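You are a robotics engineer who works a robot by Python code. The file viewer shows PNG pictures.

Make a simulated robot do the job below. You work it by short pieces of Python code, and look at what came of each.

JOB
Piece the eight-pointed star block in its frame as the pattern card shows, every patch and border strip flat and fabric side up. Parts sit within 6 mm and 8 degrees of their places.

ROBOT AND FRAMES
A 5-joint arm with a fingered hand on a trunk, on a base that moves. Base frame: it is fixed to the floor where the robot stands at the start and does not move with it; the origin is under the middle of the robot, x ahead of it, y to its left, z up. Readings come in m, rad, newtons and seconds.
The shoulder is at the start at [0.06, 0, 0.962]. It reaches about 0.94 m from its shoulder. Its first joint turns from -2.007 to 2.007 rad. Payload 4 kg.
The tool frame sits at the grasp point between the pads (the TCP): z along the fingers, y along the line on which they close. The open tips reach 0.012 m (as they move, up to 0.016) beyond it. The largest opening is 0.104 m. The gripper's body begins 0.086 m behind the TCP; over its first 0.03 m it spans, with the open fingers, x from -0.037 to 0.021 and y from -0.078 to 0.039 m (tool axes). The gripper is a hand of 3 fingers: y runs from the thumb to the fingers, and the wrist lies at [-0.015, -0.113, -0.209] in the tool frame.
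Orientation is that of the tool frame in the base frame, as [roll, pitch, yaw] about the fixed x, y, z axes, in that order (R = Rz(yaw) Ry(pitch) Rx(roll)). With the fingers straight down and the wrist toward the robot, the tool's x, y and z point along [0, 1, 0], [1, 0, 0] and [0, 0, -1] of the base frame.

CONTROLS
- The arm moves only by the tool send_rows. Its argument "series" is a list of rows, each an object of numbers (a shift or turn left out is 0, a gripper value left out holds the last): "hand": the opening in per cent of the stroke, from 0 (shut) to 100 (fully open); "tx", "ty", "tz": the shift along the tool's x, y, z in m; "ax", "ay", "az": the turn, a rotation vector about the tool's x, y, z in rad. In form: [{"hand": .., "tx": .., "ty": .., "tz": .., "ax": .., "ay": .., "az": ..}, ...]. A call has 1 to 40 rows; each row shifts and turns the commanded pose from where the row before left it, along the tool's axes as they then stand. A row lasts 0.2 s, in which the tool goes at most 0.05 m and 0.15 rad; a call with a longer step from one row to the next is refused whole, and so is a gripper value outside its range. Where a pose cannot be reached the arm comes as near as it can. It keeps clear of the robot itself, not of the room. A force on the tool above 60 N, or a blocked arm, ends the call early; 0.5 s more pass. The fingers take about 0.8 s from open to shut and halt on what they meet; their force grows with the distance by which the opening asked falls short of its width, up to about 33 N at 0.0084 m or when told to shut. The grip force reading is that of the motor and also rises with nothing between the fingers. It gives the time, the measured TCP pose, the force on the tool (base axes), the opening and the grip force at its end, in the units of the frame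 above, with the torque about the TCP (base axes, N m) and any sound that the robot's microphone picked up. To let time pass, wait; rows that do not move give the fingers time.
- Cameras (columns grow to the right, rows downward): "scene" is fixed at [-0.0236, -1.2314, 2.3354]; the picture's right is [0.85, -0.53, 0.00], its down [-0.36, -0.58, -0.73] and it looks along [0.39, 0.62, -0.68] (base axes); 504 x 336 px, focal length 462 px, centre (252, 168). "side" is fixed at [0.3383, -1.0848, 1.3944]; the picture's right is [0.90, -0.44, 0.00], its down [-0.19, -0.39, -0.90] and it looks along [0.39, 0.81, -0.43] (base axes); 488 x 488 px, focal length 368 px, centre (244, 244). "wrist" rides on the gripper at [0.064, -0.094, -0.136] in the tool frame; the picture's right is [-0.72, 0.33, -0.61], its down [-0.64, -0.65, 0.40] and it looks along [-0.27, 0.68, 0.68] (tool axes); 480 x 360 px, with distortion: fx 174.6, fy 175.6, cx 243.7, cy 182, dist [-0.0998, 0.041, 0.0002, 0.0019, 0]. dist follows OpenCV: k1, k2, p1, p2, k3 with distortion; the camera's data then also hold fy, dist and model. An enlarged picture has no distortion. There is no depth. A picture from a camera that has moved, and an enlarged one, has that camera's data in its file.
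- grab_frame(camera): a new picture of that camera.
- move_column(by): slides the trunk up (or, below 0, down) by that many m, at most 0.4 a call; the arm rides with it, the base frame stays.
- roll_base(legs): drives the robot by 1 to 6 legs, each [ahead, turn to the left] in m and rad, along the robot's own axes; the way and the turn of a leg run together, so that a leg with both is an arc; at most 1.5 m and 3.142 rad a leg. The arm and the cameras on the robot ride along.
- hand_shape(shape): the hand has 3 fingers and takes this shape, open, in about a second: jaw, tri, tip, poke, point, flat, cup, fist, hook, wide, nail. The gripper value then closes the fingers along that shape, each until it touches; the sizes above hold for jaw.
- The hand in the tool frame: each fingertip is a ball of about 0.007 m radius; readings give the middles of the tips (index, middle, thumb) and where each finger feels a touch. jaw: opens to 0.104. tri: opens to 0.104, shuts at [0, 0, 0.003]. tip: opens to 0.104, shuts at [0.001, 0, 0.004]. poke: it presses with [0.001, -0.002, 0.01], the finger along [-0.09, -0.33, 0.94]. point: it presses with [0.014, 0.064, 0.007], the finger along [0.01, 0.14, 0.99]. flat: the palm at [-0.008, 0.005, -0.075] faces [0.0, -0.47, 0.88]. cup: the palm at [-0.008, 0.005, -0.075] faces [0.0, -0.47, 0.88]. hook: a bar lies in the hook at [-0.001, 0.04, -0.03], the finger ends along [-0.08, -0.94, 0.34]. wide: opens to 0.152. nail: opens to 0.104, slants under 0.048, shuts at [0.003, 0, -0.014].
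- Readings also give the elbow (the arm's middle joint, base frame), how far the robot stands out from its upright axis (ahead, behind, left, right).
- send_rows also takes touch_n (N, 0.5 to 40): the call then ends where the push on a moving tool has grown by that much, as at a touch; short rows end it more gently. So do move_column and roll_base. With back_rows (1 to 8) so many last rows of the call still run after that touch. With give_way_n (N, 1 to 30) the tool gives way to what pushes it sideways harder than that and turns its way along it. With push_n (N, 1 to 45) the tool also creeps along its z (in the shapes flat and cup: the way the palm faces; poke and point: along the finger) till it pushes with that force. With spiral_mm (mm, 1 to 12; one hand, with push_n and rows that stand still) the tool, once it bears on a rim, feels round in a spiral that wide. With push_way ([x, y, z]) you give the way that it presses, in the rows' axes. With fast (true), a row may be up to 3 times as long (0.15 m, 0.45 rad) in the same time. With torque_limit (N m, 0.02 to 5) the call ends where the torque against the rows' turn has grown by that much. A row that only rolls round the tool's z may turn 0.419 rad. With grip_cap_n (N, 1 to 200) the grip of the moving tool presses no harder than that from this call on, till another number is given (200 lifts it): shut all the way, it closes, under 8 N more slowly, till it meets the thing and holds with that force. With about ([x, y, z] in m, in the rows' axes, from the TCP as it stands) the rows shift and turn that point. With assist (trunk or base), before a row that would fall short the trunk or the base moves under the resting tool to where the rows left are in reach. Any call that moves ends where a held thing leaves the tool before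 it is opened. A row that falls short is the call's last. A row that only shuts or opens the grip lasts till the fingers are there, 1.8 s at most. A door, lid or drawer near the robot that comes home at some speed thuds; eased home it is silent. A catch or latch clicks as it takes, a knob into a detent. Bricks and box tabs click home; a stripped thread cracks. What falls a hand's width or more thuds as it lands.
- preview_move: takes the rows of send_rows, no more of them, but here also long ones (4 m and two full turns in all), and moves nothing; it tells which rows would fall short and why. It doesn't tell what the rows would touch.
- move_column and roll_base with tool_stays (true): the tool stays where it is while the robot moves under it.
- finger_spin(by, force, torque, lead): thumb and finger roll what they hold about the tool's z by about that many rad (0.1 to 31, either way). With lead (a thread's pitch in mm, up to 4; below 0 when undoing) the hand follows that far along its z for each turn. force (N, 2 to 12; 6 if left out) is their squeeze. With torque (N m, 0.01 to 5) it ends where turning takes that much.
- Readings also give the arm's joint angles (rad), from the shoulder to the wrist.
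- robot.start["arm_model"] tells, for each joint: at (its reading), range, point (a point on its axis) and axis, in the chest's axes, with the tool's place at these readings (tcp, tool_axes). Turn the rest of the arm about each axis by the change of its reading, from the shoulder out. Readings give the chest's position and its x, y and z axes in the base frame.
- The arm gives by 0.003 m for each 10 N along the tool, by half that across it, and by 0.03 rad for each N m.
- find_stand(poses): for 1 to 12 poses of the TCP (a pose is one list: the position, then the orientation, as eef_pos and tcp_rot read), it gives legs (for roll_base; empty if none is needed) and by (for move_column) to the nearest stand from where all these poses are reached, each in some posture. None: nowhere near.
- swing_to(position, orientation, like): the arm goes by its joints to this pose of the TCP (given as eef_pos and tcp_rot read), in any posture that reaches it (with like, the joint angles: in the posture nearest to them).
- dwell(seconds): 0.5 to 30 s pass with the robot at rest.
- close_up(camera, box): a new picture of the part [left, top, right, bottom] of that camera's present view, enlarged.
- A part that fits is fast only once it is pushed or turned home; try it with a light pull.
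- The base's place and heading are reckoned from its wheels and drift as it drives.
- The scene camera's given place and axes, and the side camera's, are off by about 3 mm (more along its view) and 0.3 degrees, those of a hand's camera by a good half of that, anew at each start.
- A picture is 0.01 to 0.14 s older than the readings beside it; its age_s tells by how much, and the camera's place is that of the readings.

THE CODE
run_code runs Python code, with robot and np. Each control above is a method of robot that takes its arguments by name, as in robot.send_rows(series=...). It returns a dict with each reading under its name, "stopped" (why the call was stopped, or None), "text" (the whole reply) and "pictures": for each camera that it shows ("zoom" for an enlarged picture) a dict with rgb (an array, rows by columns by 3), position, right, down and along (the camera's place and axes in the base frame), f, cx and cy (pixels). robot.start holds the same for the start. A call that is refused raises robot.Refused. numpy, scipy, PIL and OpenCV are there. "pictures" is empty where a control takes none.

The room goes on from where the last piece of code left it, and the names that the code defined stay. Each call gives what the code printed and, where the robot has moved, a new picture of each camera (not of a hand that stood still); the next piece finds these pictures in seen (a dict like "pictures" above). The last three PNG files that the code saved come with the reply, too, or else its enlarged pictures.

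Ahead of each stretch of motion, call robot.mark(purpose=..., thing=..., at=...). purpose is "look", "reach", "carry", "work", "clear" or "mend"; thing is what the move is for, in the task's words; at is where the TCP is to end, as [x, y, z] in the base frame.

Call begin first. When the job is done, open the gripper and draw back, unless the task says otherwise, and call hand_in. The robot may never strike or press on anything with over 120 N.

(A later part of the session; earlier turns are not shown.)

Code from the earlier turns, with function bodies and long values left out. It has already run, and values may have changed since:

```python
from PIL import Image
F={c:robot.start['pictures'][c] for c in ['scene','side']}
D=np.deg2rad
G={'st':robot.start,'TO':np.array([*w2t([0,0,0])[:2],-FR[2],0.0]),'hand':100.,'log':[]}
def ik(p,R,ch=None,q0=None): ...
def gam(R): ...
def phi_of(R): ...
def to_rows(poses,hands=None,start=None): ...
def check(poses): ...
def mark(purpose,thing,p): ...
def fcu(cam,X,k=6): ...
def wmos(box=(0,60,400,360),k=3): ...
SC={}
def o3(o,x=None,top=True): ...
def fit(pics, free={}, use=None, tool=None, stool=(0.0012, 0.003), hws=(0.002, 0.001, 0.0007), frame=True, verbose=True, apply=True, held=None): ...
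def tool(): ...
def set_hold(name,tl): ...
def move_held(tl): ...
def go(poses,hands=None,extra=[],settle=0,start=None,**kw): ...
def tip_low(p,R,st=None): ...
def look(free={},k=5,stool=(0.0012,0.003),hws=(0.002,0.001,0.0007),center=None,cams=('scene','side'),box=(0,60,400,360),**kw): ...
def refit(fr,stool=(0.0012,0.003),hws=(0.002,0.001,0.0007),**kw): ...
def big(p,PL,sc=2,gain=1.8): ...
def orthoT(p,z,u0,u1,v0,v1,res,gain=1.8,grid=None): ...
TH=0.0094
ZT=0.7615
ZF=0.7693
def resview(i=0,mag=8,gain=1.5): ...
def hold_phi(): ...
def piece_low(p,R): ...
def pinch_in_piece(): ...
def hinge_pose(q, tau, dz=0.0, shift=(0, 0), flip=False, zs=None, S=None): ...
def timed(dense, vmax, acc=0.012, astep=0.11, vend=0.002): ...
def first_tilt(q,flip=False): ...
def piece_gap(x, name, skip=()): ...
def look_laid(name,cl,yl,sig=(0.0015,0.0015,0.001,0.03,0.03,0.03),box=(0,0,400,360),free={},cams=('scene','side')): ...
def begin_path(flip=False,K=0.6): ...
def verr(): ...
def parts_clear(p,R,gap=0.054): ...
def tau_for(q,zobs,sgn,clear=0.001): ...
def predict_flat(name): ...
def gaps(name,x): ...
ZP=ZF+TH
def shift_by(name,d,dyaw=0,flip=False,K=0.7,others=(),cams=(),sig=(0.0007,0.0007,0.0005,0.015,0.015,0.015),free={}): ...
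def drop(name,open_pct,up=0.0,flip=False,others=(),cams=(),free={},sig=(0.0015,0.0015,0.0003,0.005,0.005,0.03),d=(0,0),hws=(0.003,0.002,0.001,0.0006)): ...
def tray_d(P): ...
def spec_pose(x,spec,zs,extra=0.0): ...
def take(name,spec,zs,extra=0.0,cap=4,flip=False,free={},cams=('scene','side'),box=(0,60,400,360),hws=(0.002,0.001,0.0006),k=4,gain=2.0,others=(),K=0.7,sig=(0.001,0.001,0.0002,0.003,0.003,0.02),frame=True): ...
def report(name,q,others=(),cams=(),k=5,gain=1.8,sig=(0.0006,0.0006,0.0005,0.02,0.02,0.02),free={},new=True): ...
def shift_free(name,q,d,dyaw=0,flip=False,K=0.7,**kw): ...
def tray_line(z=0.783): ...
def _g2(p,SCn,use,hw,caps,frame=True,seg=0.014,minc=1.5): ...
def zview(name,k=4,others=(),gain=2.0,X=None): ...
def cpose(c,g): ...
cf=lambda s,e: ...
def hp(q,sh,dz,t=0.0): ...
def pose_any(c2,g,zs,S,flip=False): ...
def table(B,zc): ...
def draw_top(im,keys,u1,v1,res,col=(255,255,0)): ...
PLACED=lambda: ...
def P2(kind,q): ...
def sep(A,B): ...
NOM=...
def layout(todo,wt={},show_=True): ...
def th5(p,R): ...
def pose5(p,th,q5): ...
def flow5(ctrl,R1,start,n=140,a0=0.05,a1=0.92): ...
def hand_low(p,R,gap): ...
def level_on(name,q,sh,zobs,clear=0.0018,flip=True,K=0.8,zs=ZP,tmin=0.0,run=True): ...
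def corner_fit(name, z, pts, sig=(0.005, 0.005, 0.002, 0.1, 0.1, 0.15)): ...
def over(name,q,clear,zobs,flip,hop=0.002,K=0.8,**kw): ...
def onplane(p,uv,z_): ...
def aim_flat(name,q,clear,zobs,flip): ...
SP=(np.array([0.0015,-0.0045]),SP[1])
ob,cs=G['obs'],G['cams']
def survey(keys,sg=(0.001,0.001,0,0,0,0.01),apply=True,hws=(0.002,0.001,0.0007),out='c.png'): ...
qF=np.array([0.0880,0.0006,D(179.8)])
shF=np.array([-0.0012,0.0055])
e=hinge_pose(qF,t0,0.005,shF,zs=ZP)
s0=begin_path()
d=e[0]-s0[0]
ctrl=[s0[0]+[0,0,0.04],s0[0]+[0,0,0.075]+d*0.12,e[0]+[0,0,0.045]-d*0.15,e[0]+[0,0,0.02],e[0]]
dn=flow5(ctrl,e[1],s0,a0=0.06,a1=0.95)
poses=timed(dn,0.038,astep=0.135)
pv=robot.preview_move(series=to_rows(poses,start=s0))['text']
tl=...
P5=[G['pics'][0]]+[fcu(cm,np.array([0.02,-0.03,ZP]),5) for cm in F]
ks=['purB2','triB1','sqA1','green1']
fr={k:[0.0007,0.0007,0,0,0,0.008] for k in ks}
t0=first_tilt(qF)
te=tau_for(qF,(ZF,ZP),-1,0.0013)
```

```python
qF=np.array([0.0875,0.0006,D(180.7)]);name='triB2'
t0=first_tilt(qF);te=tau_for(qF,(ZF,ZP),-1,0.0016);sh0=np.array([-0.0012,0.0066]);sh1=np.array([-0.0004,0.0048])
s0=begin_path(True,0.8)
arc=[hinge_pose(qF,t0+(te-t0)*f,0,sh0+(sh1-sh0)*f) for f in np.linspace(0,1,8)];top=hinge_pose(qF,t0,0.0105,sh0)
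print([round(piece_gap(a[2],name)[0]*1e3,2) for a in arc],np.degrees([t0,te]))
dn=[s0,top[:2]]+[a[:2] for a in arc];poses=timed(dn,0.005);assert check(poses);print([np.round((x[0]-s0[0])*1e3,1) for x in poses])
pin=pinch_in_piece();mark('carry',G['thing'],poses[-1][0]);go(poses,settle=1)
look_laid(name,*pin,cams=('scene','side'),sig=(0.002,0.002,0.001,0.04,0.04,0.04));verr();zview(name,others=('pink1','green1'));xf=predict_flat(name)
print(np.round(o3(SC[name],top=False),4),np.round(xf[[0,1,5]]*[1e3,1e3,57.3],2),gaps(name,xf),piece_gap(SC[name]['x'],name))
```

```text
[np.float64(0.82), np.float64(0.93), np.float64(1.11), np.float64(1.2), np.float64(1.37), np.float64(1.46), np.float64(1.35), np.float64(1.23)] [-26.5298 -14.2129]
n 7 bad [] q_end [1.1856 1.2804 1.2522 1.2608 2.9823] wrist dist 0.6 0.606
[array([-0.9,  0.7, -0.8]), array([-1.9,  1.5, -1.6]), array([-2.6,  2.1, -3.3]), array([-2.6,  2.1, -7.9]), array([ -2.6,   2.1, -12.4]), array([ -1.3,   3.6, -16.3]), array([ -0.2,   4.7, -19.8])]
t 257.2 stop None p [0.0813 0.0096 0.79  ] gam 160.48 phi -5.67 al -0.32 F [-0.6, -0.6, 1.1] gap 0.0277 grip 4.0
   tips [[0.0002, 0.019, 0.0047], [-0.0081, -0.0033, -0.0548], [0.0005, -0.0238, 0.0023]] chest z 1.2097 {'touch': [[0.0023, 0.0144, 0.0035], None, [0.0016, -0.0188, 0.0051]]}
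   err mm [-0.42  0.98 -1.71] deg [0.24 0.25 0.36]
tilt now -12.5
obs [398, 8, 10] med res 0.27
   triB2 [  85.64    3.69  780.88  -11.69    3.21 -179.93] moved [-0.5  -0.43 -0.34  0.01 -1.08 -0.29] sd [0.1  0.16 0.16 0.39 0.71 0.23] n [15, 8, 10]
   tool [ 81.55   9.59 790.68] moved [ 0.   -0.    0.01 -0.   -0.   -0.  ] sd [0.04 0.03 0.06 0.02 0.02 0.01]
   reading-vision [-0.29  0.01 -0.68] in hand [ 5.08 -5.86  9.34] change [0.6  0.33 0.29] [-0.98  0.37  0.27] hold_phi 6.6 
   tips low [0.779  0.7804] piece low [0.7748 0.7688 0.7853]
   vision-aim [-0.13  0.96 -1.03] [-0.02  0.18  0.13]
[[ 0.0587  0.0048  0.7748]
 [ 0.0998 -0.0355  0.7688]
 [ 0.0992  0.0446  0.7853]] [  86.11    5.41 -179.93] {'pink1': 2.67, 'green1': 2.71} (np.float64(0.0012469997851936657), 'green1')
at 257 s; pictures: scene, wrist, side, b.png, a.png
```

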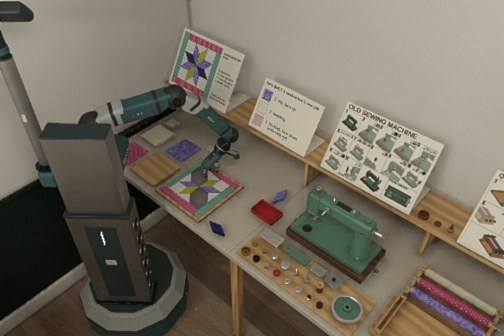

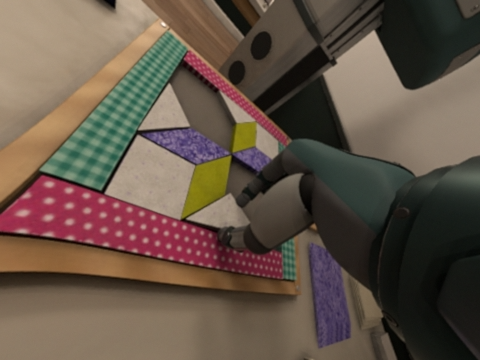

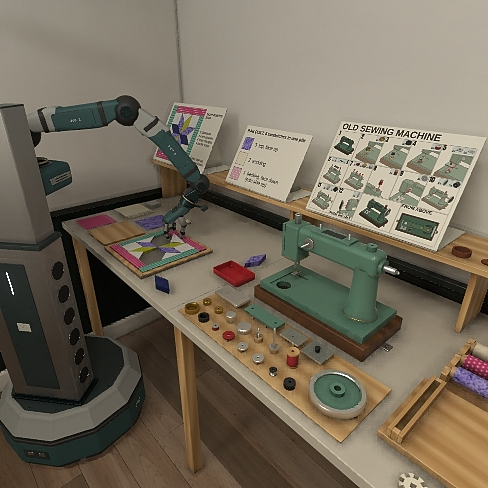

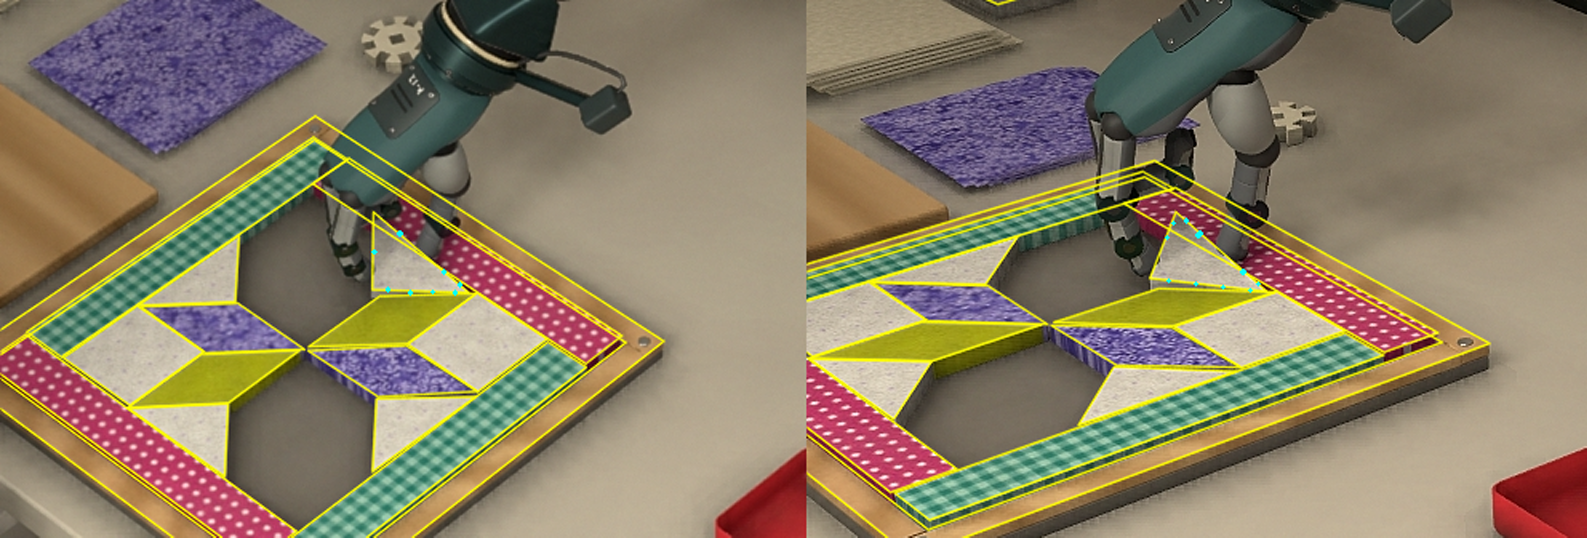

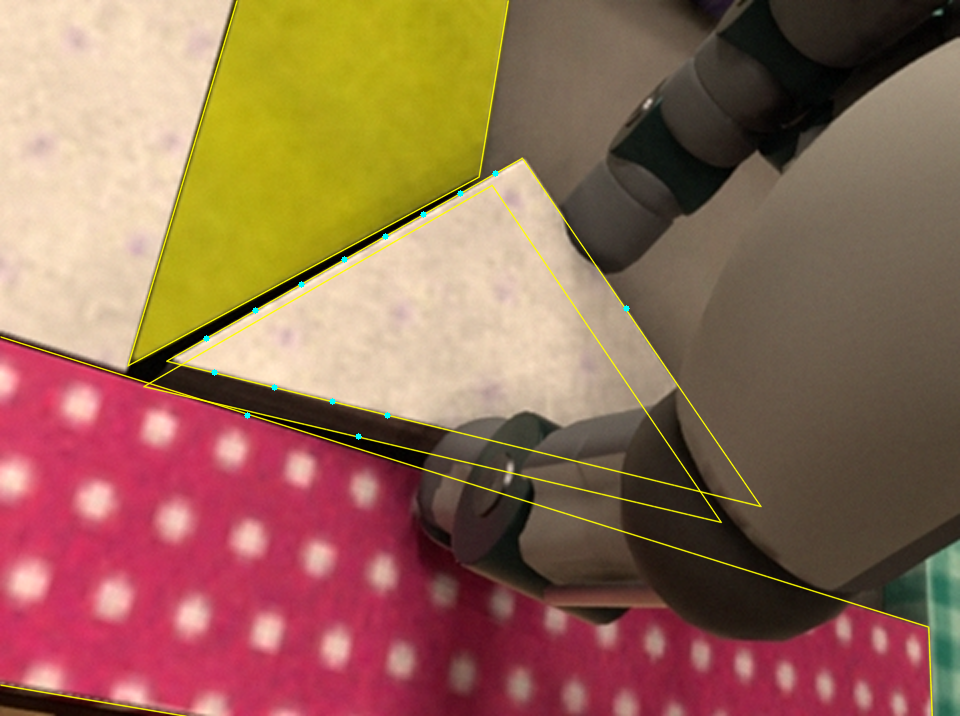

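```python
shift_by('triB2',[0.0021,-0.0039,0.0005],flip=True,K=0.8,others=('pink1','green1'),cams=('scene',),free={'green1':[0.0003,0.0003,0,0,0,0.004]});print(piece_gap(SC[name]['x'],name),np.round(o3(SC[name],top=False),4))
```

```text
move [ 2.06 -3.73  0.29]
t 257.8 stop None p [0.082  0.0073 0.7906] gam 160.51 phi -5.96 al -0.03 F [0.4, 0.2, -0.1] gap 0.0276 grip 3.9
   tips [[0.0002, 0.019, 0.0047], [-0.0081, -0.0033, -0.0548], [0.0005, -0.0238, 0.0023]] chest z 1.2097 {'touch': [[0.0022, 0.0144, 0.0038], None, [0.0015, -0.0187, 0.0054]]}
   err mm [-1.67  1.65 -0.58] deg [ 0.15 -0.02  0.26]
tilt now -12.1
obs [391, 24] med res 0.28
   triB2 [  87.28    0.49  780.93  -11.71    3.9  -179.7 ] moved [-0.02  0.16 -0.07 -0.35 -0.19  0.2 ] sd [0.15 0.18 0.23 0.54 0.72 0.27] n [13, 8]
   green1 [ 52.12 -20.79 774.     0.     0.   -23.02] moved [ 0.04 -0.04  0.    0.    0.    0.08] sd [0.16 0.11 0.   0.   0.   0.14] n [14, 16]
   tool [ 83.12   6.25 790.69] moved [-0. -0. -0. -0.  0. -0.] sd [0.04 0.03 0.06 0.02 0.02 0.01]
   reading-vision [-1.15  1.07 -0.09] in hand [ 4.98 -5.86  9.32] change [-0.14  0.07  0.08] [-0.31 -0.26 -0.2 ] hold_phi 6.6 
   tips low [0.779  0.7805] piece low [0.7745 0.769  0.7855]
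   vision-aim [-0.52  0.58 -0.49] [-0.07 -0.01  0.09]
   would lie at [  87.84    2.2  -179.7 ] {'pink1': 0.77, 'green1': 1.6, 'sqA1': 3.12}
(np.float64(0.0003818704030929196), 'green1') [[ 0.0604  0.0015  0.7745]
 [ 0.1017 -0.0386  0.769 ]
 [ 0.1007  0.0415  0.7855]]
at 258 s; pictures: scene, wrist, side, b.png, a.png
```

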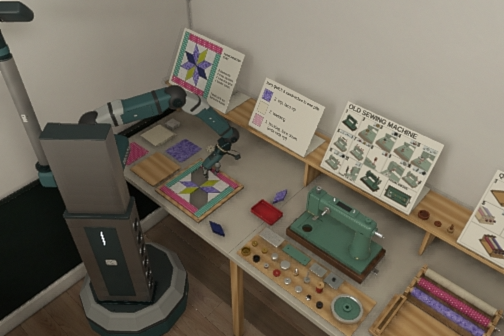

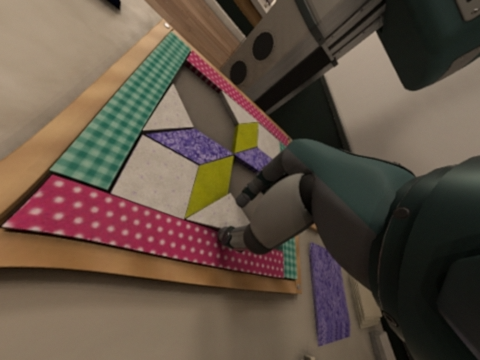

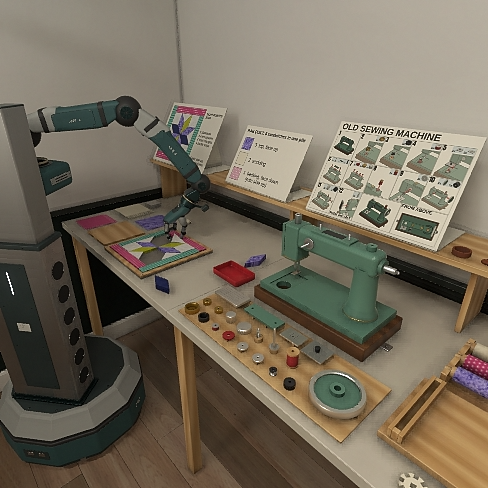

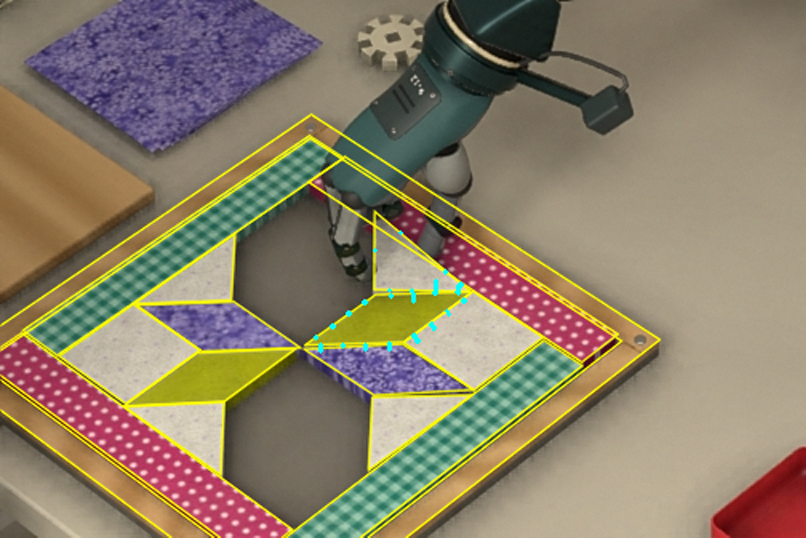

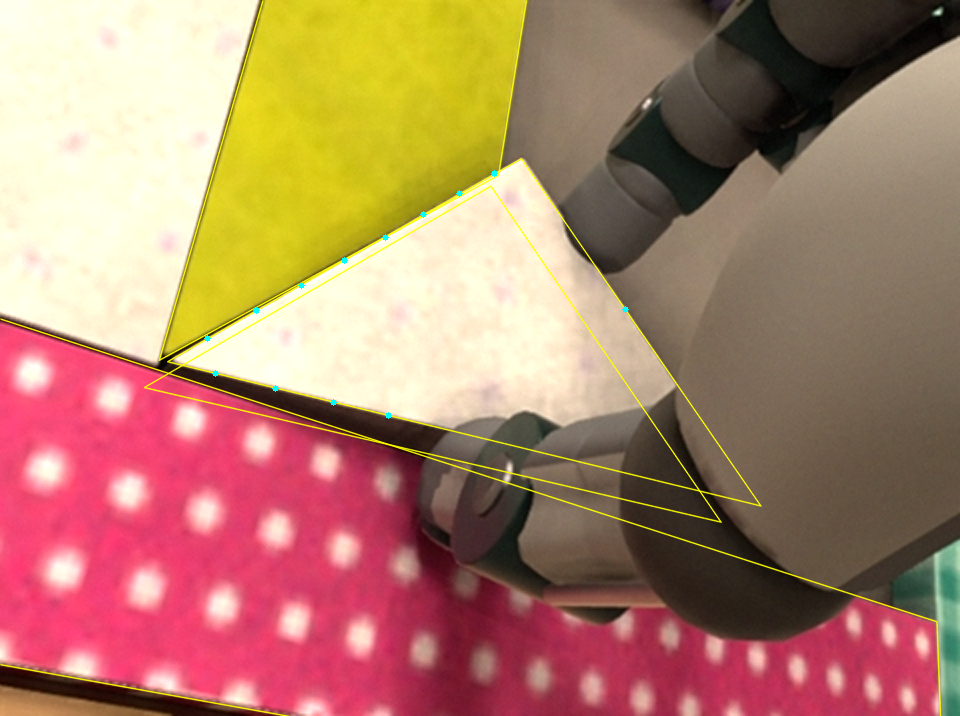

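```python
drop('triB2',50,d=(0.0,-0.0006),flip=True,others=('pink1','green1'),cams=('scene','side'),sig=(0.0015,0.0015,0.001,0.03,0.03,0.03));print(np.round(o3(SC['triB2'],top=False),4))
```

```text
t 259.1 stop None p [0.082  0.0053 0.7909] gam 160.39 phi -6.07 al -0.03 F [-0.6, 0.9, 0.2] gap 0.0522 grip 0.0
   tips [[-0.0003, 0.0331, 0.0034], [-0.0091, -0.0037, -0.0477], [0.0013, -0.0335, 0.0033]] chest z 1.2097 {}
   err mm [-1.1  -0.32  0.21] deg [ 0.33 -0.05  0.24]
obs [370, 12, 14] med res 0.33
   triB2 [  87.92    1.11  773.45    0.06    0.39 -180.17] moved [ 0.08 -0.49 -0.55  0.06  0.39 -0.47] sd [0.1  0.17 0.13 0.33 0.5  0.27] n [15, 12, 14]
   tool [ 83.07   4.89 791.67] moved [ 0.   -0.   -0.03 -0.01  0.01 -0.  ] sd [0.04 0.04 0.07 0.02 0.02 0.01]
   gaps {'pink1': 0.83, 'green1': 1.01, 'sqA1': 1.92}
[[ 0.0607  0.0012  0.7686]
 [ 0.1015 -0.0398  0.7689]
 [ 0.1017  0.042   0.7688]]
at 259 s; pictures: scene, wrist, side, b.png, a.png
```

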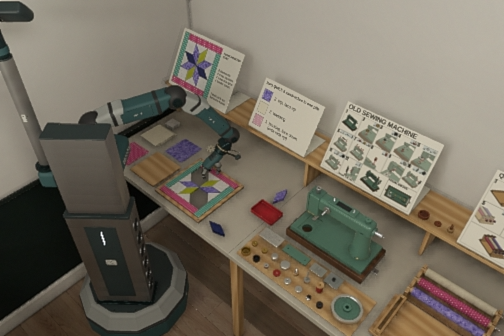

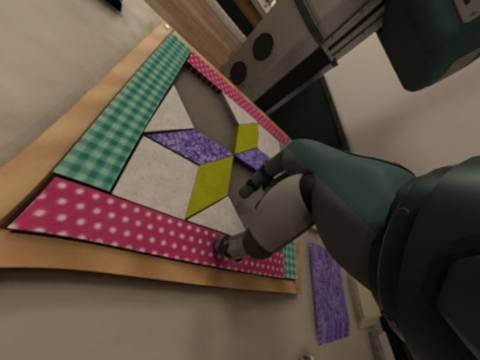

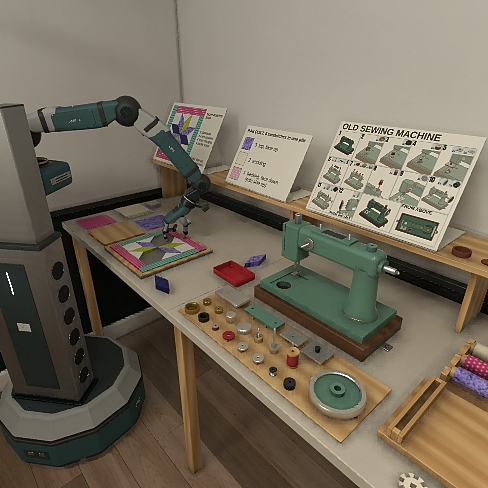

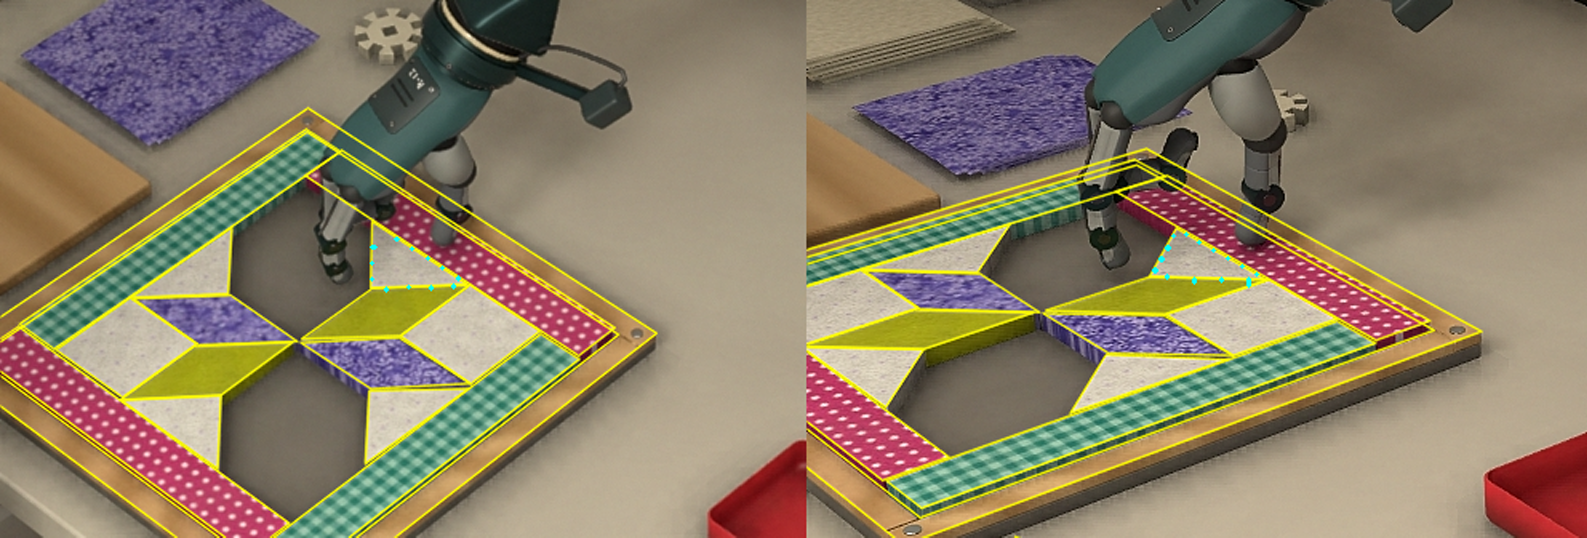

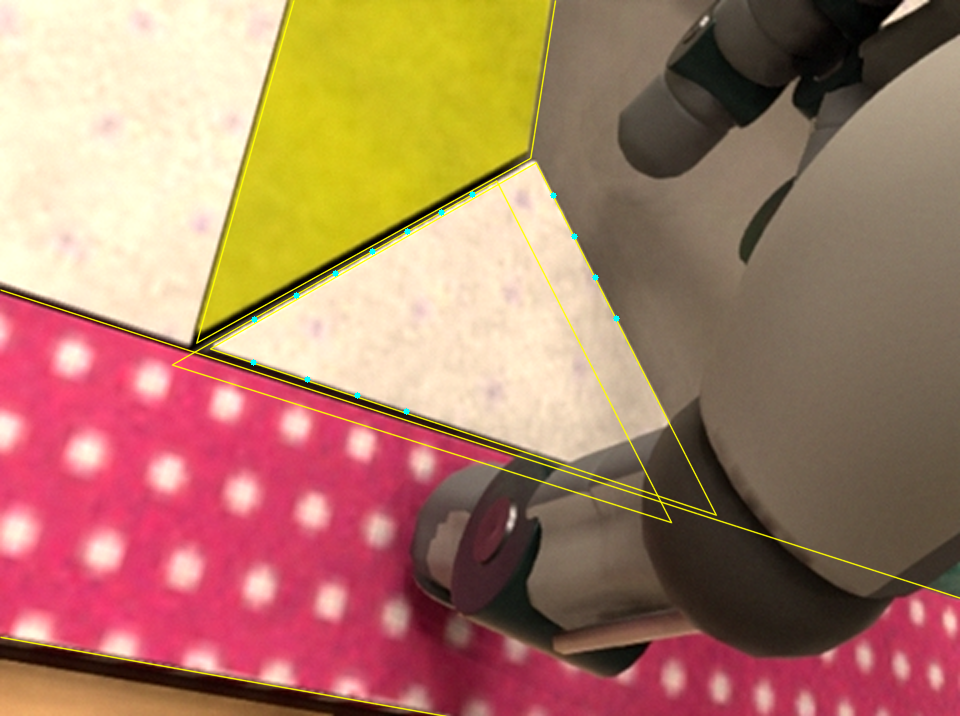

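```python
SC['triB2']['x'][2:5]=[ZF+TH/2,0,0];G['fine']=();SC['purB2']['x'][5]=D(113.4)
TODO=['navyL','navyR','purF','purN','sqF','sqN'];LY=layout({k:NOM[k] for k in TODO},wt={'sqF':1.15,'sqN':1.15})
ob=G['pics'];Pn=[fcu(cm,SC['navy1']['x'][:3],6) for cm in F];G['fine']=('navy1',)
fit(Pn,free={'navy1':[0.002,0.002,0,0,0,0.03]},hws=(0.002,0.001,0.0007))
Image.fromarray(np.hstack([big(p,[o3(SC['navy1']),o3(SC['navy2'],top=False)],2,gain=2.2)[-672:] for p in Pn])).save('a.png')
NV=(np.zeros(2),D(-112.5))
p1,R1,ph=spec_pose(SC['navy1']['x'],NV,ZT+TH);hv=p1+[0,0,0.014];print(np.degrees(ph))
s0=begin_path(True);d=hv-s0[0];d[2]=0
ctrl=[s0[0]+[0,0,0.03],s0[0]+[0,0,0.055]+d*0.12,hv+[0,0,0.04]-d*0.15,hv+[0,0,0.018],hv]
dn=flow5(ctrl,R1,s0,a0=0.03,a1=0.96);poses=timed(dn,0.038,astep=0.14);check(poses)
for x in poses: print(np.round(x[0],3),np.degrees(ik(*x)[0]).round(0),'hand low %.3f'%(hand_low(*x,0.052)),parts_clear(*x,0.052).min())
print(robot.preview_move(series=to_rows(poses,start=s0))['text'])
```

```text
navyL [21.01 51.42 67.48] {'teal1': 1.2, 'triA2': 1.2, 'purB1': 0.9, 'navyR': 1.5, 'purF': 1.0, 'sqF': 1.1}
navyR [ -21.32  -50.04 -113.2 ] {'navyL': 1.5, 'purB1': 1.0, 'purB2': 0.9, 'triB1': 0.8, 'purF': 1.9, 'purN': 1.0, 'sqN': 0.9}
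purF [50.59 21.42 22.29] {'navyL': 1.0, 'navyR': 1.9, 'pink1': 2.3, 'green1': 1.0, 'purB1': 1.4, 'triB2': 0.9, 'purN': 1.3, 'sqF': 1.0}
purN [ -51.47  -20.74 -157.46] {'navyR': 1.0, 'purF': 1.3, 'pink2': 1.6, 'green2': 1.8, 'triA1': 1.0, 'purB1': 1.6, 'sqN': 1.4}
sqF [71.79 71.94 -0.19] {'navyL': 1.1, 'purF': 1.0, 'teal1': 0.9, 'pink1': 1.4, 'triB2': 1.1}
sqN [-72.51 -71.79   0.01] {'navyR': 0.9, 'purN': 1.4, 'teal2': 1.4, 'pink2': 0.9, 'triB1': 1.3}
obs [20, 20] med res 0.16
   navy1 [-120.54 -236.97  775.6     0.      0.     85.58] moved [ 0.05  0.08  0.    0.    0.   -0.  ] sd [0.08 0.18 0.   0.   0.   0.15] n [20, 20]
-35.427216338621065
end mismatch deg [-0.009  0.023  0.014] [0.008 0.024 0.01 ]
n 29 bad [] q_end [ 1.8371  1.0981  2.0753 -0.8942 -0.8685] wrist dist 0.401 0.606
[0.083 0.005 0.8  ] [ 68.  73.  72.  73. 170.] hand low 0.787 0.0608
[0.08  0.002 0.811] [ 69.  69.  76.  71. 166.] hand low 0.798 0.0709
[ 0.074 -0.006  0.824] [ 71.  65.  81.  66. 158.] hand low 0.808 0.0924
[ 0.064 -0.018  0.832] [ 74.  62.  87.  60. 148.] hand low 0.813 0.1207
[ 0.054 -0.03   0.835] [ 77.  59.  92.  55. 139.] hand low 0.814 0.1482
[ 0.044 -0.041  0.838] [ 79.  57.  95.  49. 129.] hand low 0.813 0.1741
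[ 0.035 -0.052  0.839] [ 82.  55.  99.  43. 119.] hand low 0.812 0.1954
[ 0.027 -0.062  0.84 ] [ 84.  54. 102.  38. 109.] hand low 0.810 0.205
[ 0.018 -0.071  0.84 ] [ 86.  53. 104.  33. 100.] hand low 0.809 0.2141
[ 0.01  -0.081  0.84 ] [ 88.  52. 106.  28.  90.] hand low 0.809 0.223
[ 0.003 -0.09   0.84 ] [ 90.  51. 108.  23.  81.] hand low 0.808 0.2311
[-0.005 -0.099  0.84 ] [ 91.  51. 110.  18.  72.] hand low 0.809 0.2186
[-0.012 -0.107  0.84 ] [ 93.  50. 111.  14.  63.] hand low 0.809 0.2073
[-0.019 -0.116  0.839] [ 94.  50. 113.   9.  54.] hand low 0.810 0.1975
[-0.026 -0.124  0.839] [ 95.  50. 114.   4.  45.] hand low 0.811 0.1893
[-0.033 -0.133  0.838] [ 96.  49. 115.  -0.  36.] hand low 0.813 0.1825
[-0.04  -0.141  0.837] [ 97.  49. 116.  -5.  28.] hand low 0.814 0.1773
[-0.047 -0.149  0.837] [ 98.  49. 117.  -9.  19.] hand low 0.815 0.1733
[-0.055 -0.158  0.835] [ 99.  50. 118. -14.  11.] hand low 0.816 0.1702
[-0.062 -0.167  0.834] [ 99.  50. 119. -18.   2.] hand low 0.817 0.1679
[-0.07  -0.176  0.833] [100.  51. 120. -23.  -6.] hand low 0.818 0.1638
[-0.077 -0.185  0.831] [101.  51. 121. -28. -15.] hand low 0.817 0.1583
[-0.086 -0.195  0.829] [102.  53. 122. -33. -23.] hand low 0.816 0.1524
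[-0.095 -0.205  0.825] [102.  54. 122. -39. -31.] hand low 0.812 0.1455
[-0.103 -0.216  0.821] [103.  56. 122. -43. -39.] hand low 0.808 0.137
[-0.11  -0.224  0.816] [104.  58. 122. -47. -45.] hand low 0.803 0.1296
[-0.115 -0.23   0.81 ] [105.  60. 121. -50. -49.] hand low 0.798 0.1243
[-0.119 -0.234  0.801] [105.  62. 120. -51. -50.] hand low 0.789 0.1199
[-0.12  -0.235  0.796] [105.  63. 119. -51. -50.] hand low 0.784 0.1193
every row is in reach
fingertips at the last pose, as now bent (base frame): [[0.569, -0.078, 0.793], [0.537, -0.049, 0.84], [0.504, -0.065, 0.794]]
at 259 s; pictures: scene, wrist, side, a.png
```

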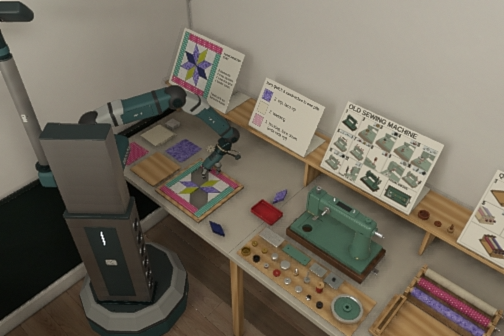

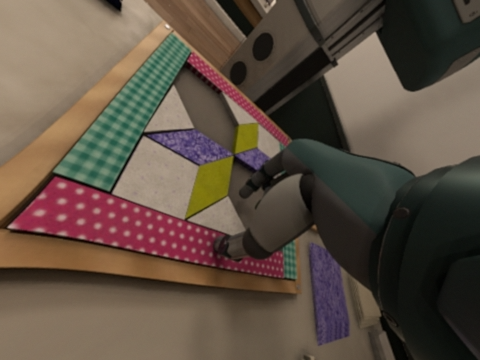

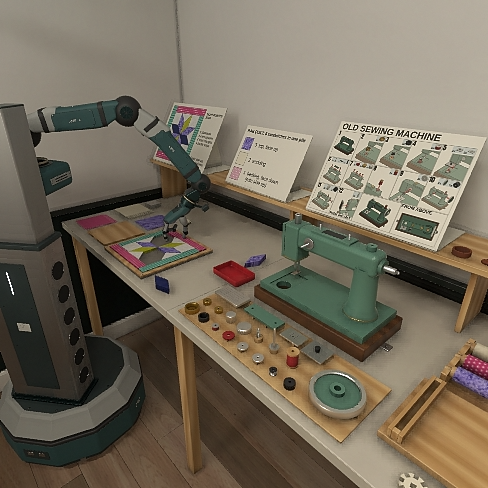

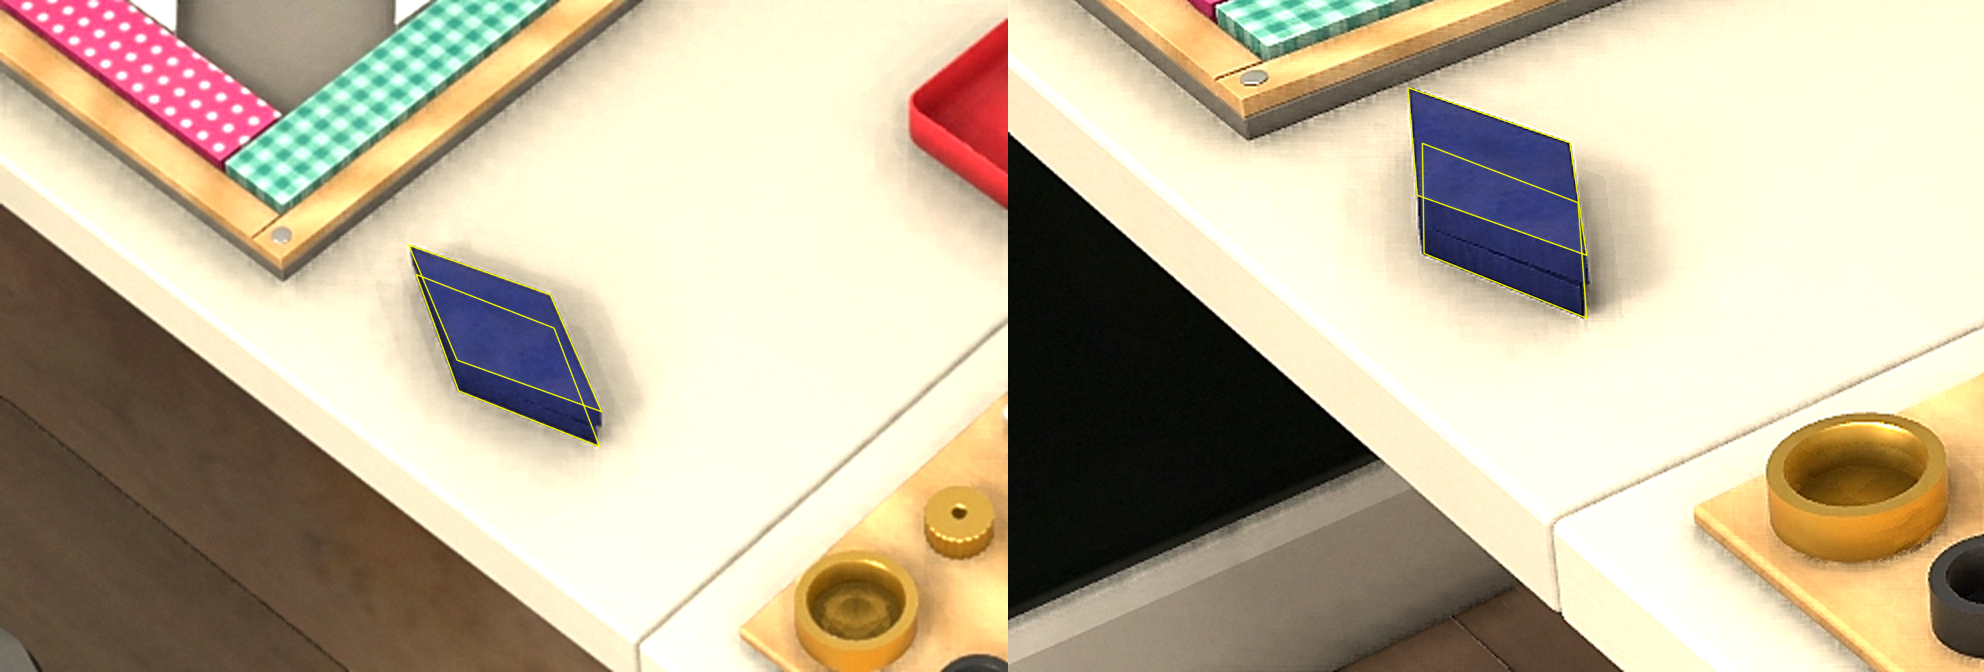

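```python
G['thing']='navy diamond patch';mark('reach',G['thing'],p1);go(poses,settle=1)
look(free={'navy1':[0.001,0.001,0.0002,0.002,0.002,0.01]},stool=(0.003,0.003,0.002,0.003,0.003,0.005),center=SC['navy1']['x'][:3],box=(0,0,400,360),hws=(0.005,0.003,0.0015,0.0007));verr()
zview('navy1',k=3,others=('navy2',),gain=3)
```

```text
t 265.4 stop None p [-0.1187 -0.2367  0.7951] gam -26.82 phi -35.58 al 0.26 F [-0.2, -0.6, -0.5] gap 0.0524 grip 0.2
   tips [[-0.0003, 0.0331, 0.0034], [-0.0094, -0.0039, -0.0468], [0.0013, -0.0335, 0.0033]] chest z 1.2097 {}
   err mm [ 0.91 -1.7  -0.84] deg [-0.02  0.3   0.11]
obs [133, 13, 19] med res 0.28
   navy1 [-120.52 -237.07  775.63    0.     -0.01   85.52] moved [ 0.02 -0.1   0.03  0.   -0.01 -0.06] sd [0.1  0.21 0.13 0.11 0.1  0.14] n [28, 13, 19]
   tool [-117.68 -236.31  796.16] moved [ 1.06  0.38  1.06  0.3  -0.09 -0.09] sd [0.1  0.08 0.2  0.06 0.05 0.03]
   vision-aim [ 1.97 -1.32  0.23] [0.28 0.22 0.02]
at 265 s; pictures: scene, wrist, side, b.png, a.png
```

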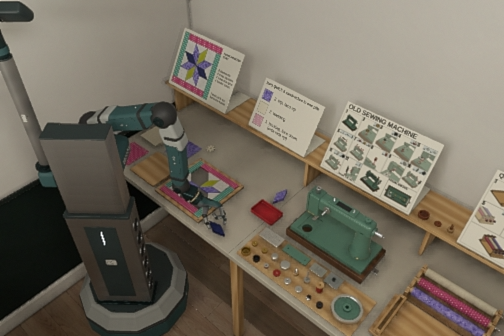

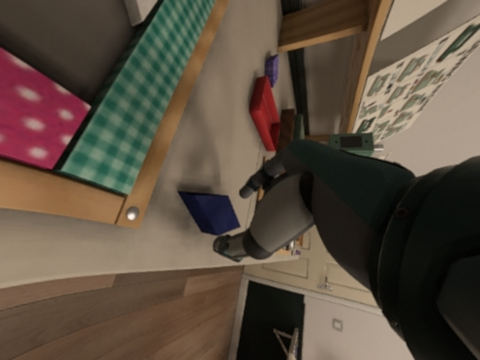

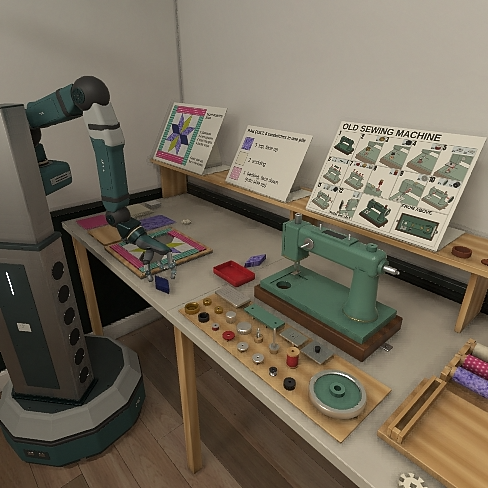

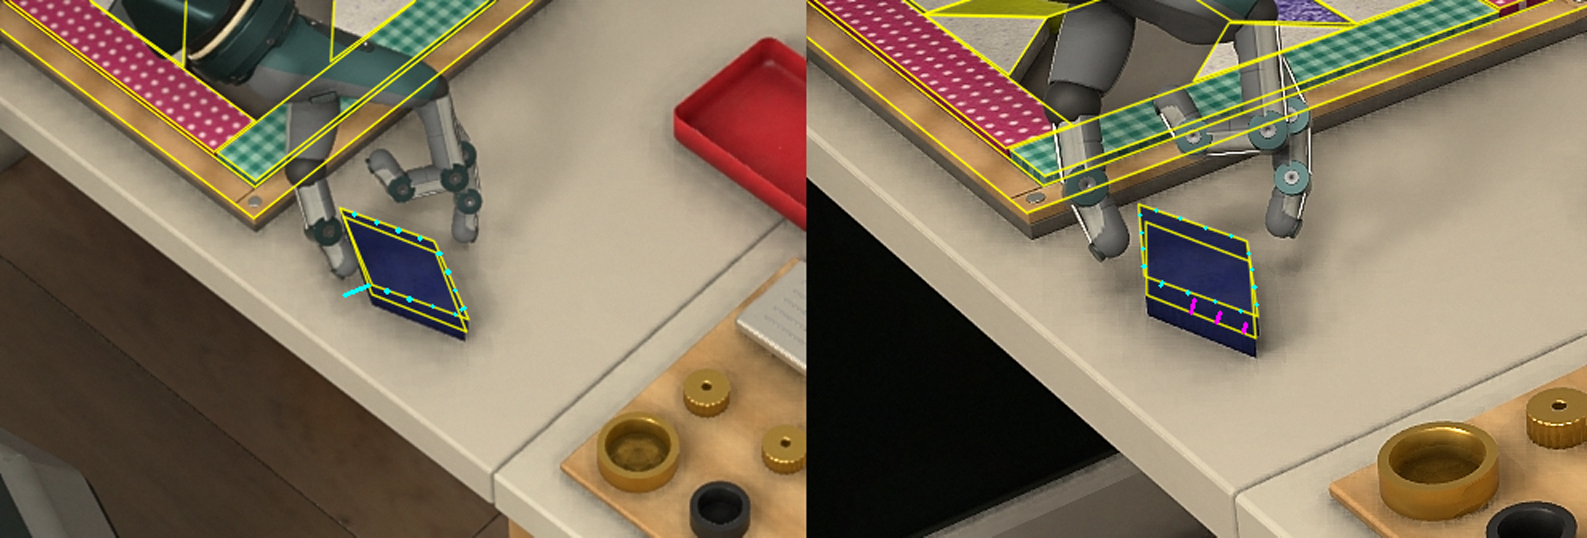

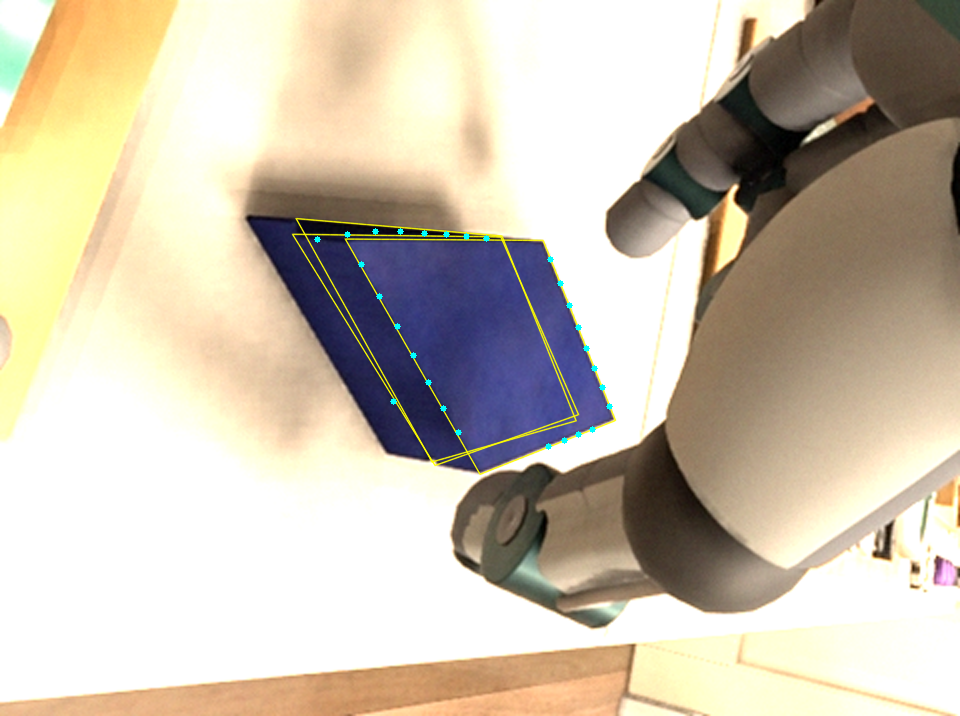

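```python
take('navy1',NV,ZT+TH,extra=-0.0003,cap=4,box=(0,0,400,360),others=('navy2',),gain=3)
```

```text
t 267.3 stop None p [-0.1188 -0.2348  0.7839] gam -26.80 phi -35.35 al 0.07 F [0.1, -0.3, 0.1] gap 0.0368 grip 4.2
   tips [[0.0004, 0.0252, 0.0037], [-0.0091, -0.004, -0.0493], [-0.0003, -0.0278, 0.0039]] chest z 1.2097 {'touch': [[0.0001, 0.0203, 0.0044], None, [0.0012, -0.0216, 0.004]]}
   err mm [0.8  0.3  2.26] deg [0.03 0.07 0.19]
obs [118, 12, 16] med res 0.33
   navy1 [-120.5  -236.55  775.63   -0.01   -0.03   85.34] moved [-0.16  0.61 -0.   -0.01 -0.02 -0.17] sd [0.12 0.24 0.14 0.16 0.15 0.2 ] n [16, 12, 16]
   tool [-118.07 -234.87  783.5 ] moved [-0.03  0.01 -0.12  0.05 -0.03 -0.01] sd [0.1  0.07 0.18 0.06 0.05 0.03]
   vision-aim [1.55 0.22 1.86] [0.25 0.18 0.11]
   in hand [ 2.42 -1.37  7.93] hold_phi -35.2 tips above its bottom [2.2 1.8] pinch in piece [-0.2 -1.5  4.6] -112.2
at 267 s; pictures: scene, wrist, side, b.png, a.png
```

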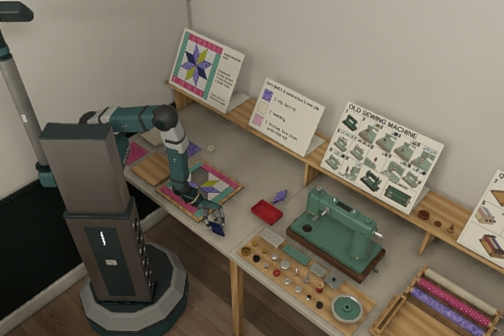

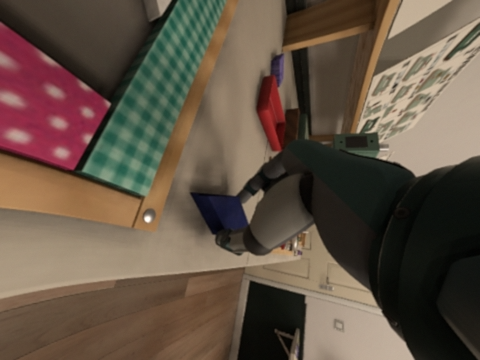

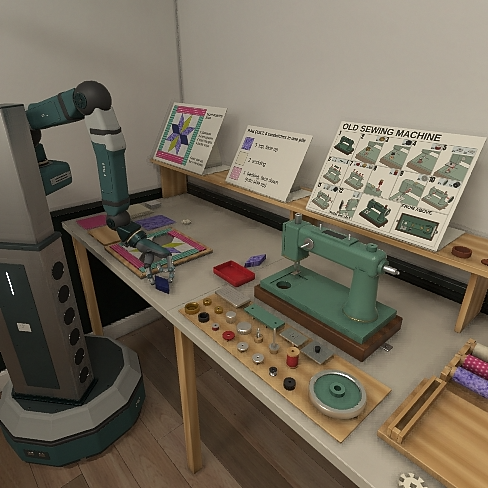

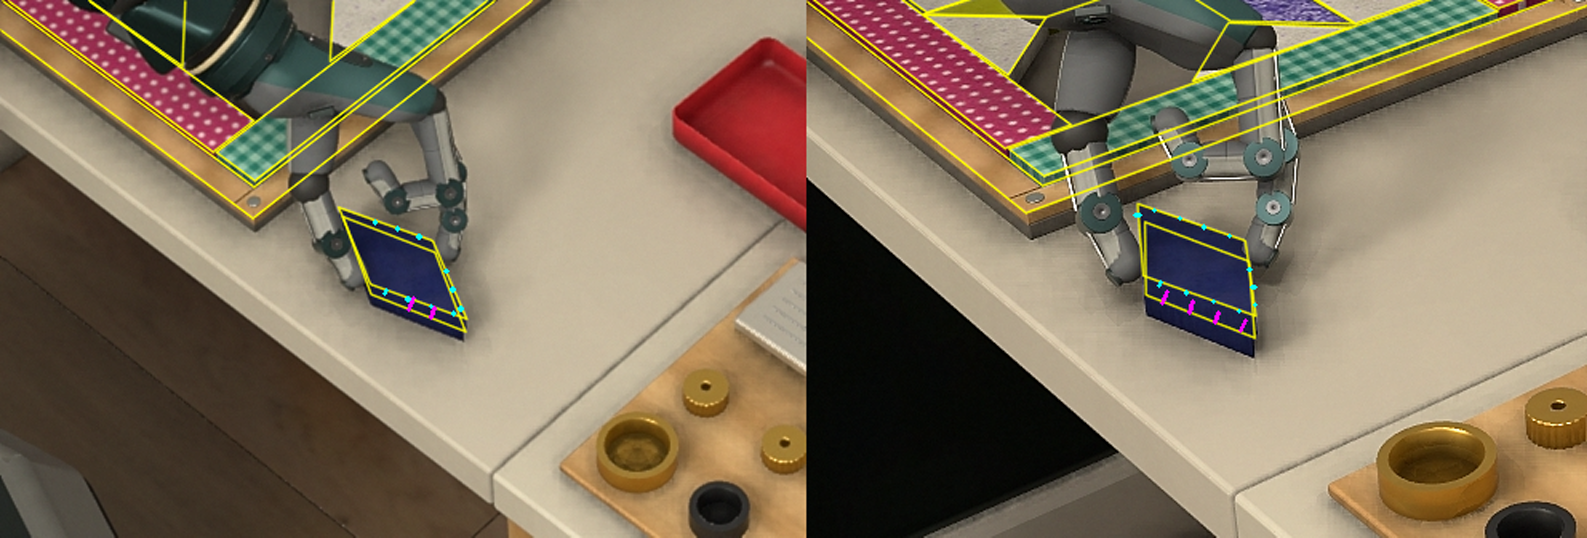

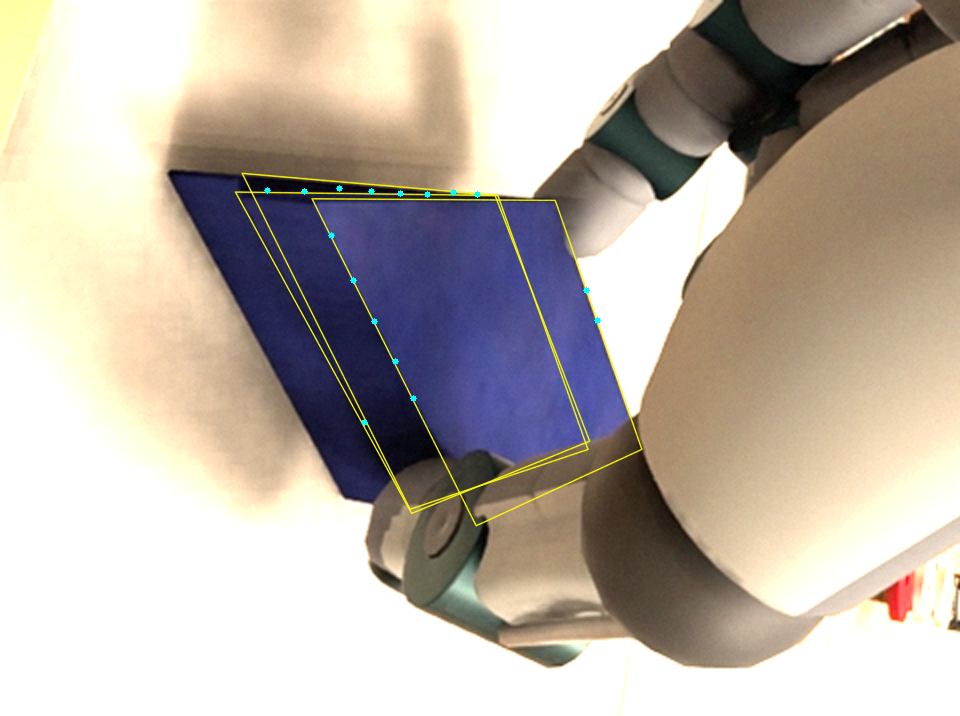

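```python
name='navy1';x=SC[name]['x'];p1,R1,ph=spec_pose(x,NV,ZT+TH,-0.0003);s0=begin_path(False,0.9);print((p1-s0[0])*1e3)
mark('reach',G['thing'],p1);G['held']=None
go([s0,(p1,R1)],[42,None],extra=[{'hand':0}],grip_cap_n=4)
G['pics']=[wmos((0,0,400,360))]+[fcu(cm,x[:3],5) for cm in F]
xs,tl=fit(G['pics'],free={},use=[k_ for k_ in SC if SC[k_]['ok'] and k_!=name],verbose=False)
refit({name:[0.001,0.001,0.0002,0.003,0.003,0.02]},stool=(0.0005,0.002),hws=(0.002,0.001,0.0006),tool=tl);set_hold(name,tool());verr()
print('in hand',np.round(G['inhand'][0]*1e3,2),'hold_phi %.1f'%hold_phi(),'tips',np.round((np.array(tip_low(*tool()))-ZT-TH)*1e3,1),'pinch',np.round(pinch_in_piece()[0]*1e3,1));zview(name,others=('navy2',),gain=3)
```

```text
[-1.3754  0.3094 -1.664 ]
t 269.2 stop None p [-0.1215 -0.2369  0.78  ] gam -27.21 phi -35.64 al -0.40 F [-0.7, -0.3, 0.7] gap 0.0363 grip 3.4
   tips [[0.0004, 0.0252, 0.0037], [-0.009, -0.0036, -0.0517], [0.0003, -0.0271, 0.0021]] chest z 1.2097 {'touch': [[0.0001, 0.0195, 0.0035], None, [0.0004, -0.02, 0.002]]}
   err mm [-1.91 -2.35 -1.65] deg [-0.67 -0.1  -0.05]
obs [111, 10, 15] med res 0.41
   navy1 [-121.37 -236.7   775.63   -0.02   -0.03   84.92] moved [-0.86 -0.15  0.01 -0.01 -0.   -0.42] sd [0.12 0.24 0.14 0.16 0.15 0.19] n [15, 10, 15]
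   tool [-120.15 -235.64  781.53] moved [-0.09  0.04 -0.18  0.09 -0.04 -0.03] sd [0.11 0.08 0.18 0.06 0.05 0.03]
   vision-aim [-0.54 -1.06 -0.12] [-0.39 -0.05 -0.15]
in hand [ 2.19 -0.62  5.67] hold_phi -35.5 tips [0.5 0.7] pinch [-0.9 -0.4  2.7]
at 269 s; pictures: scene, wrist, side, b.png, a.png
```

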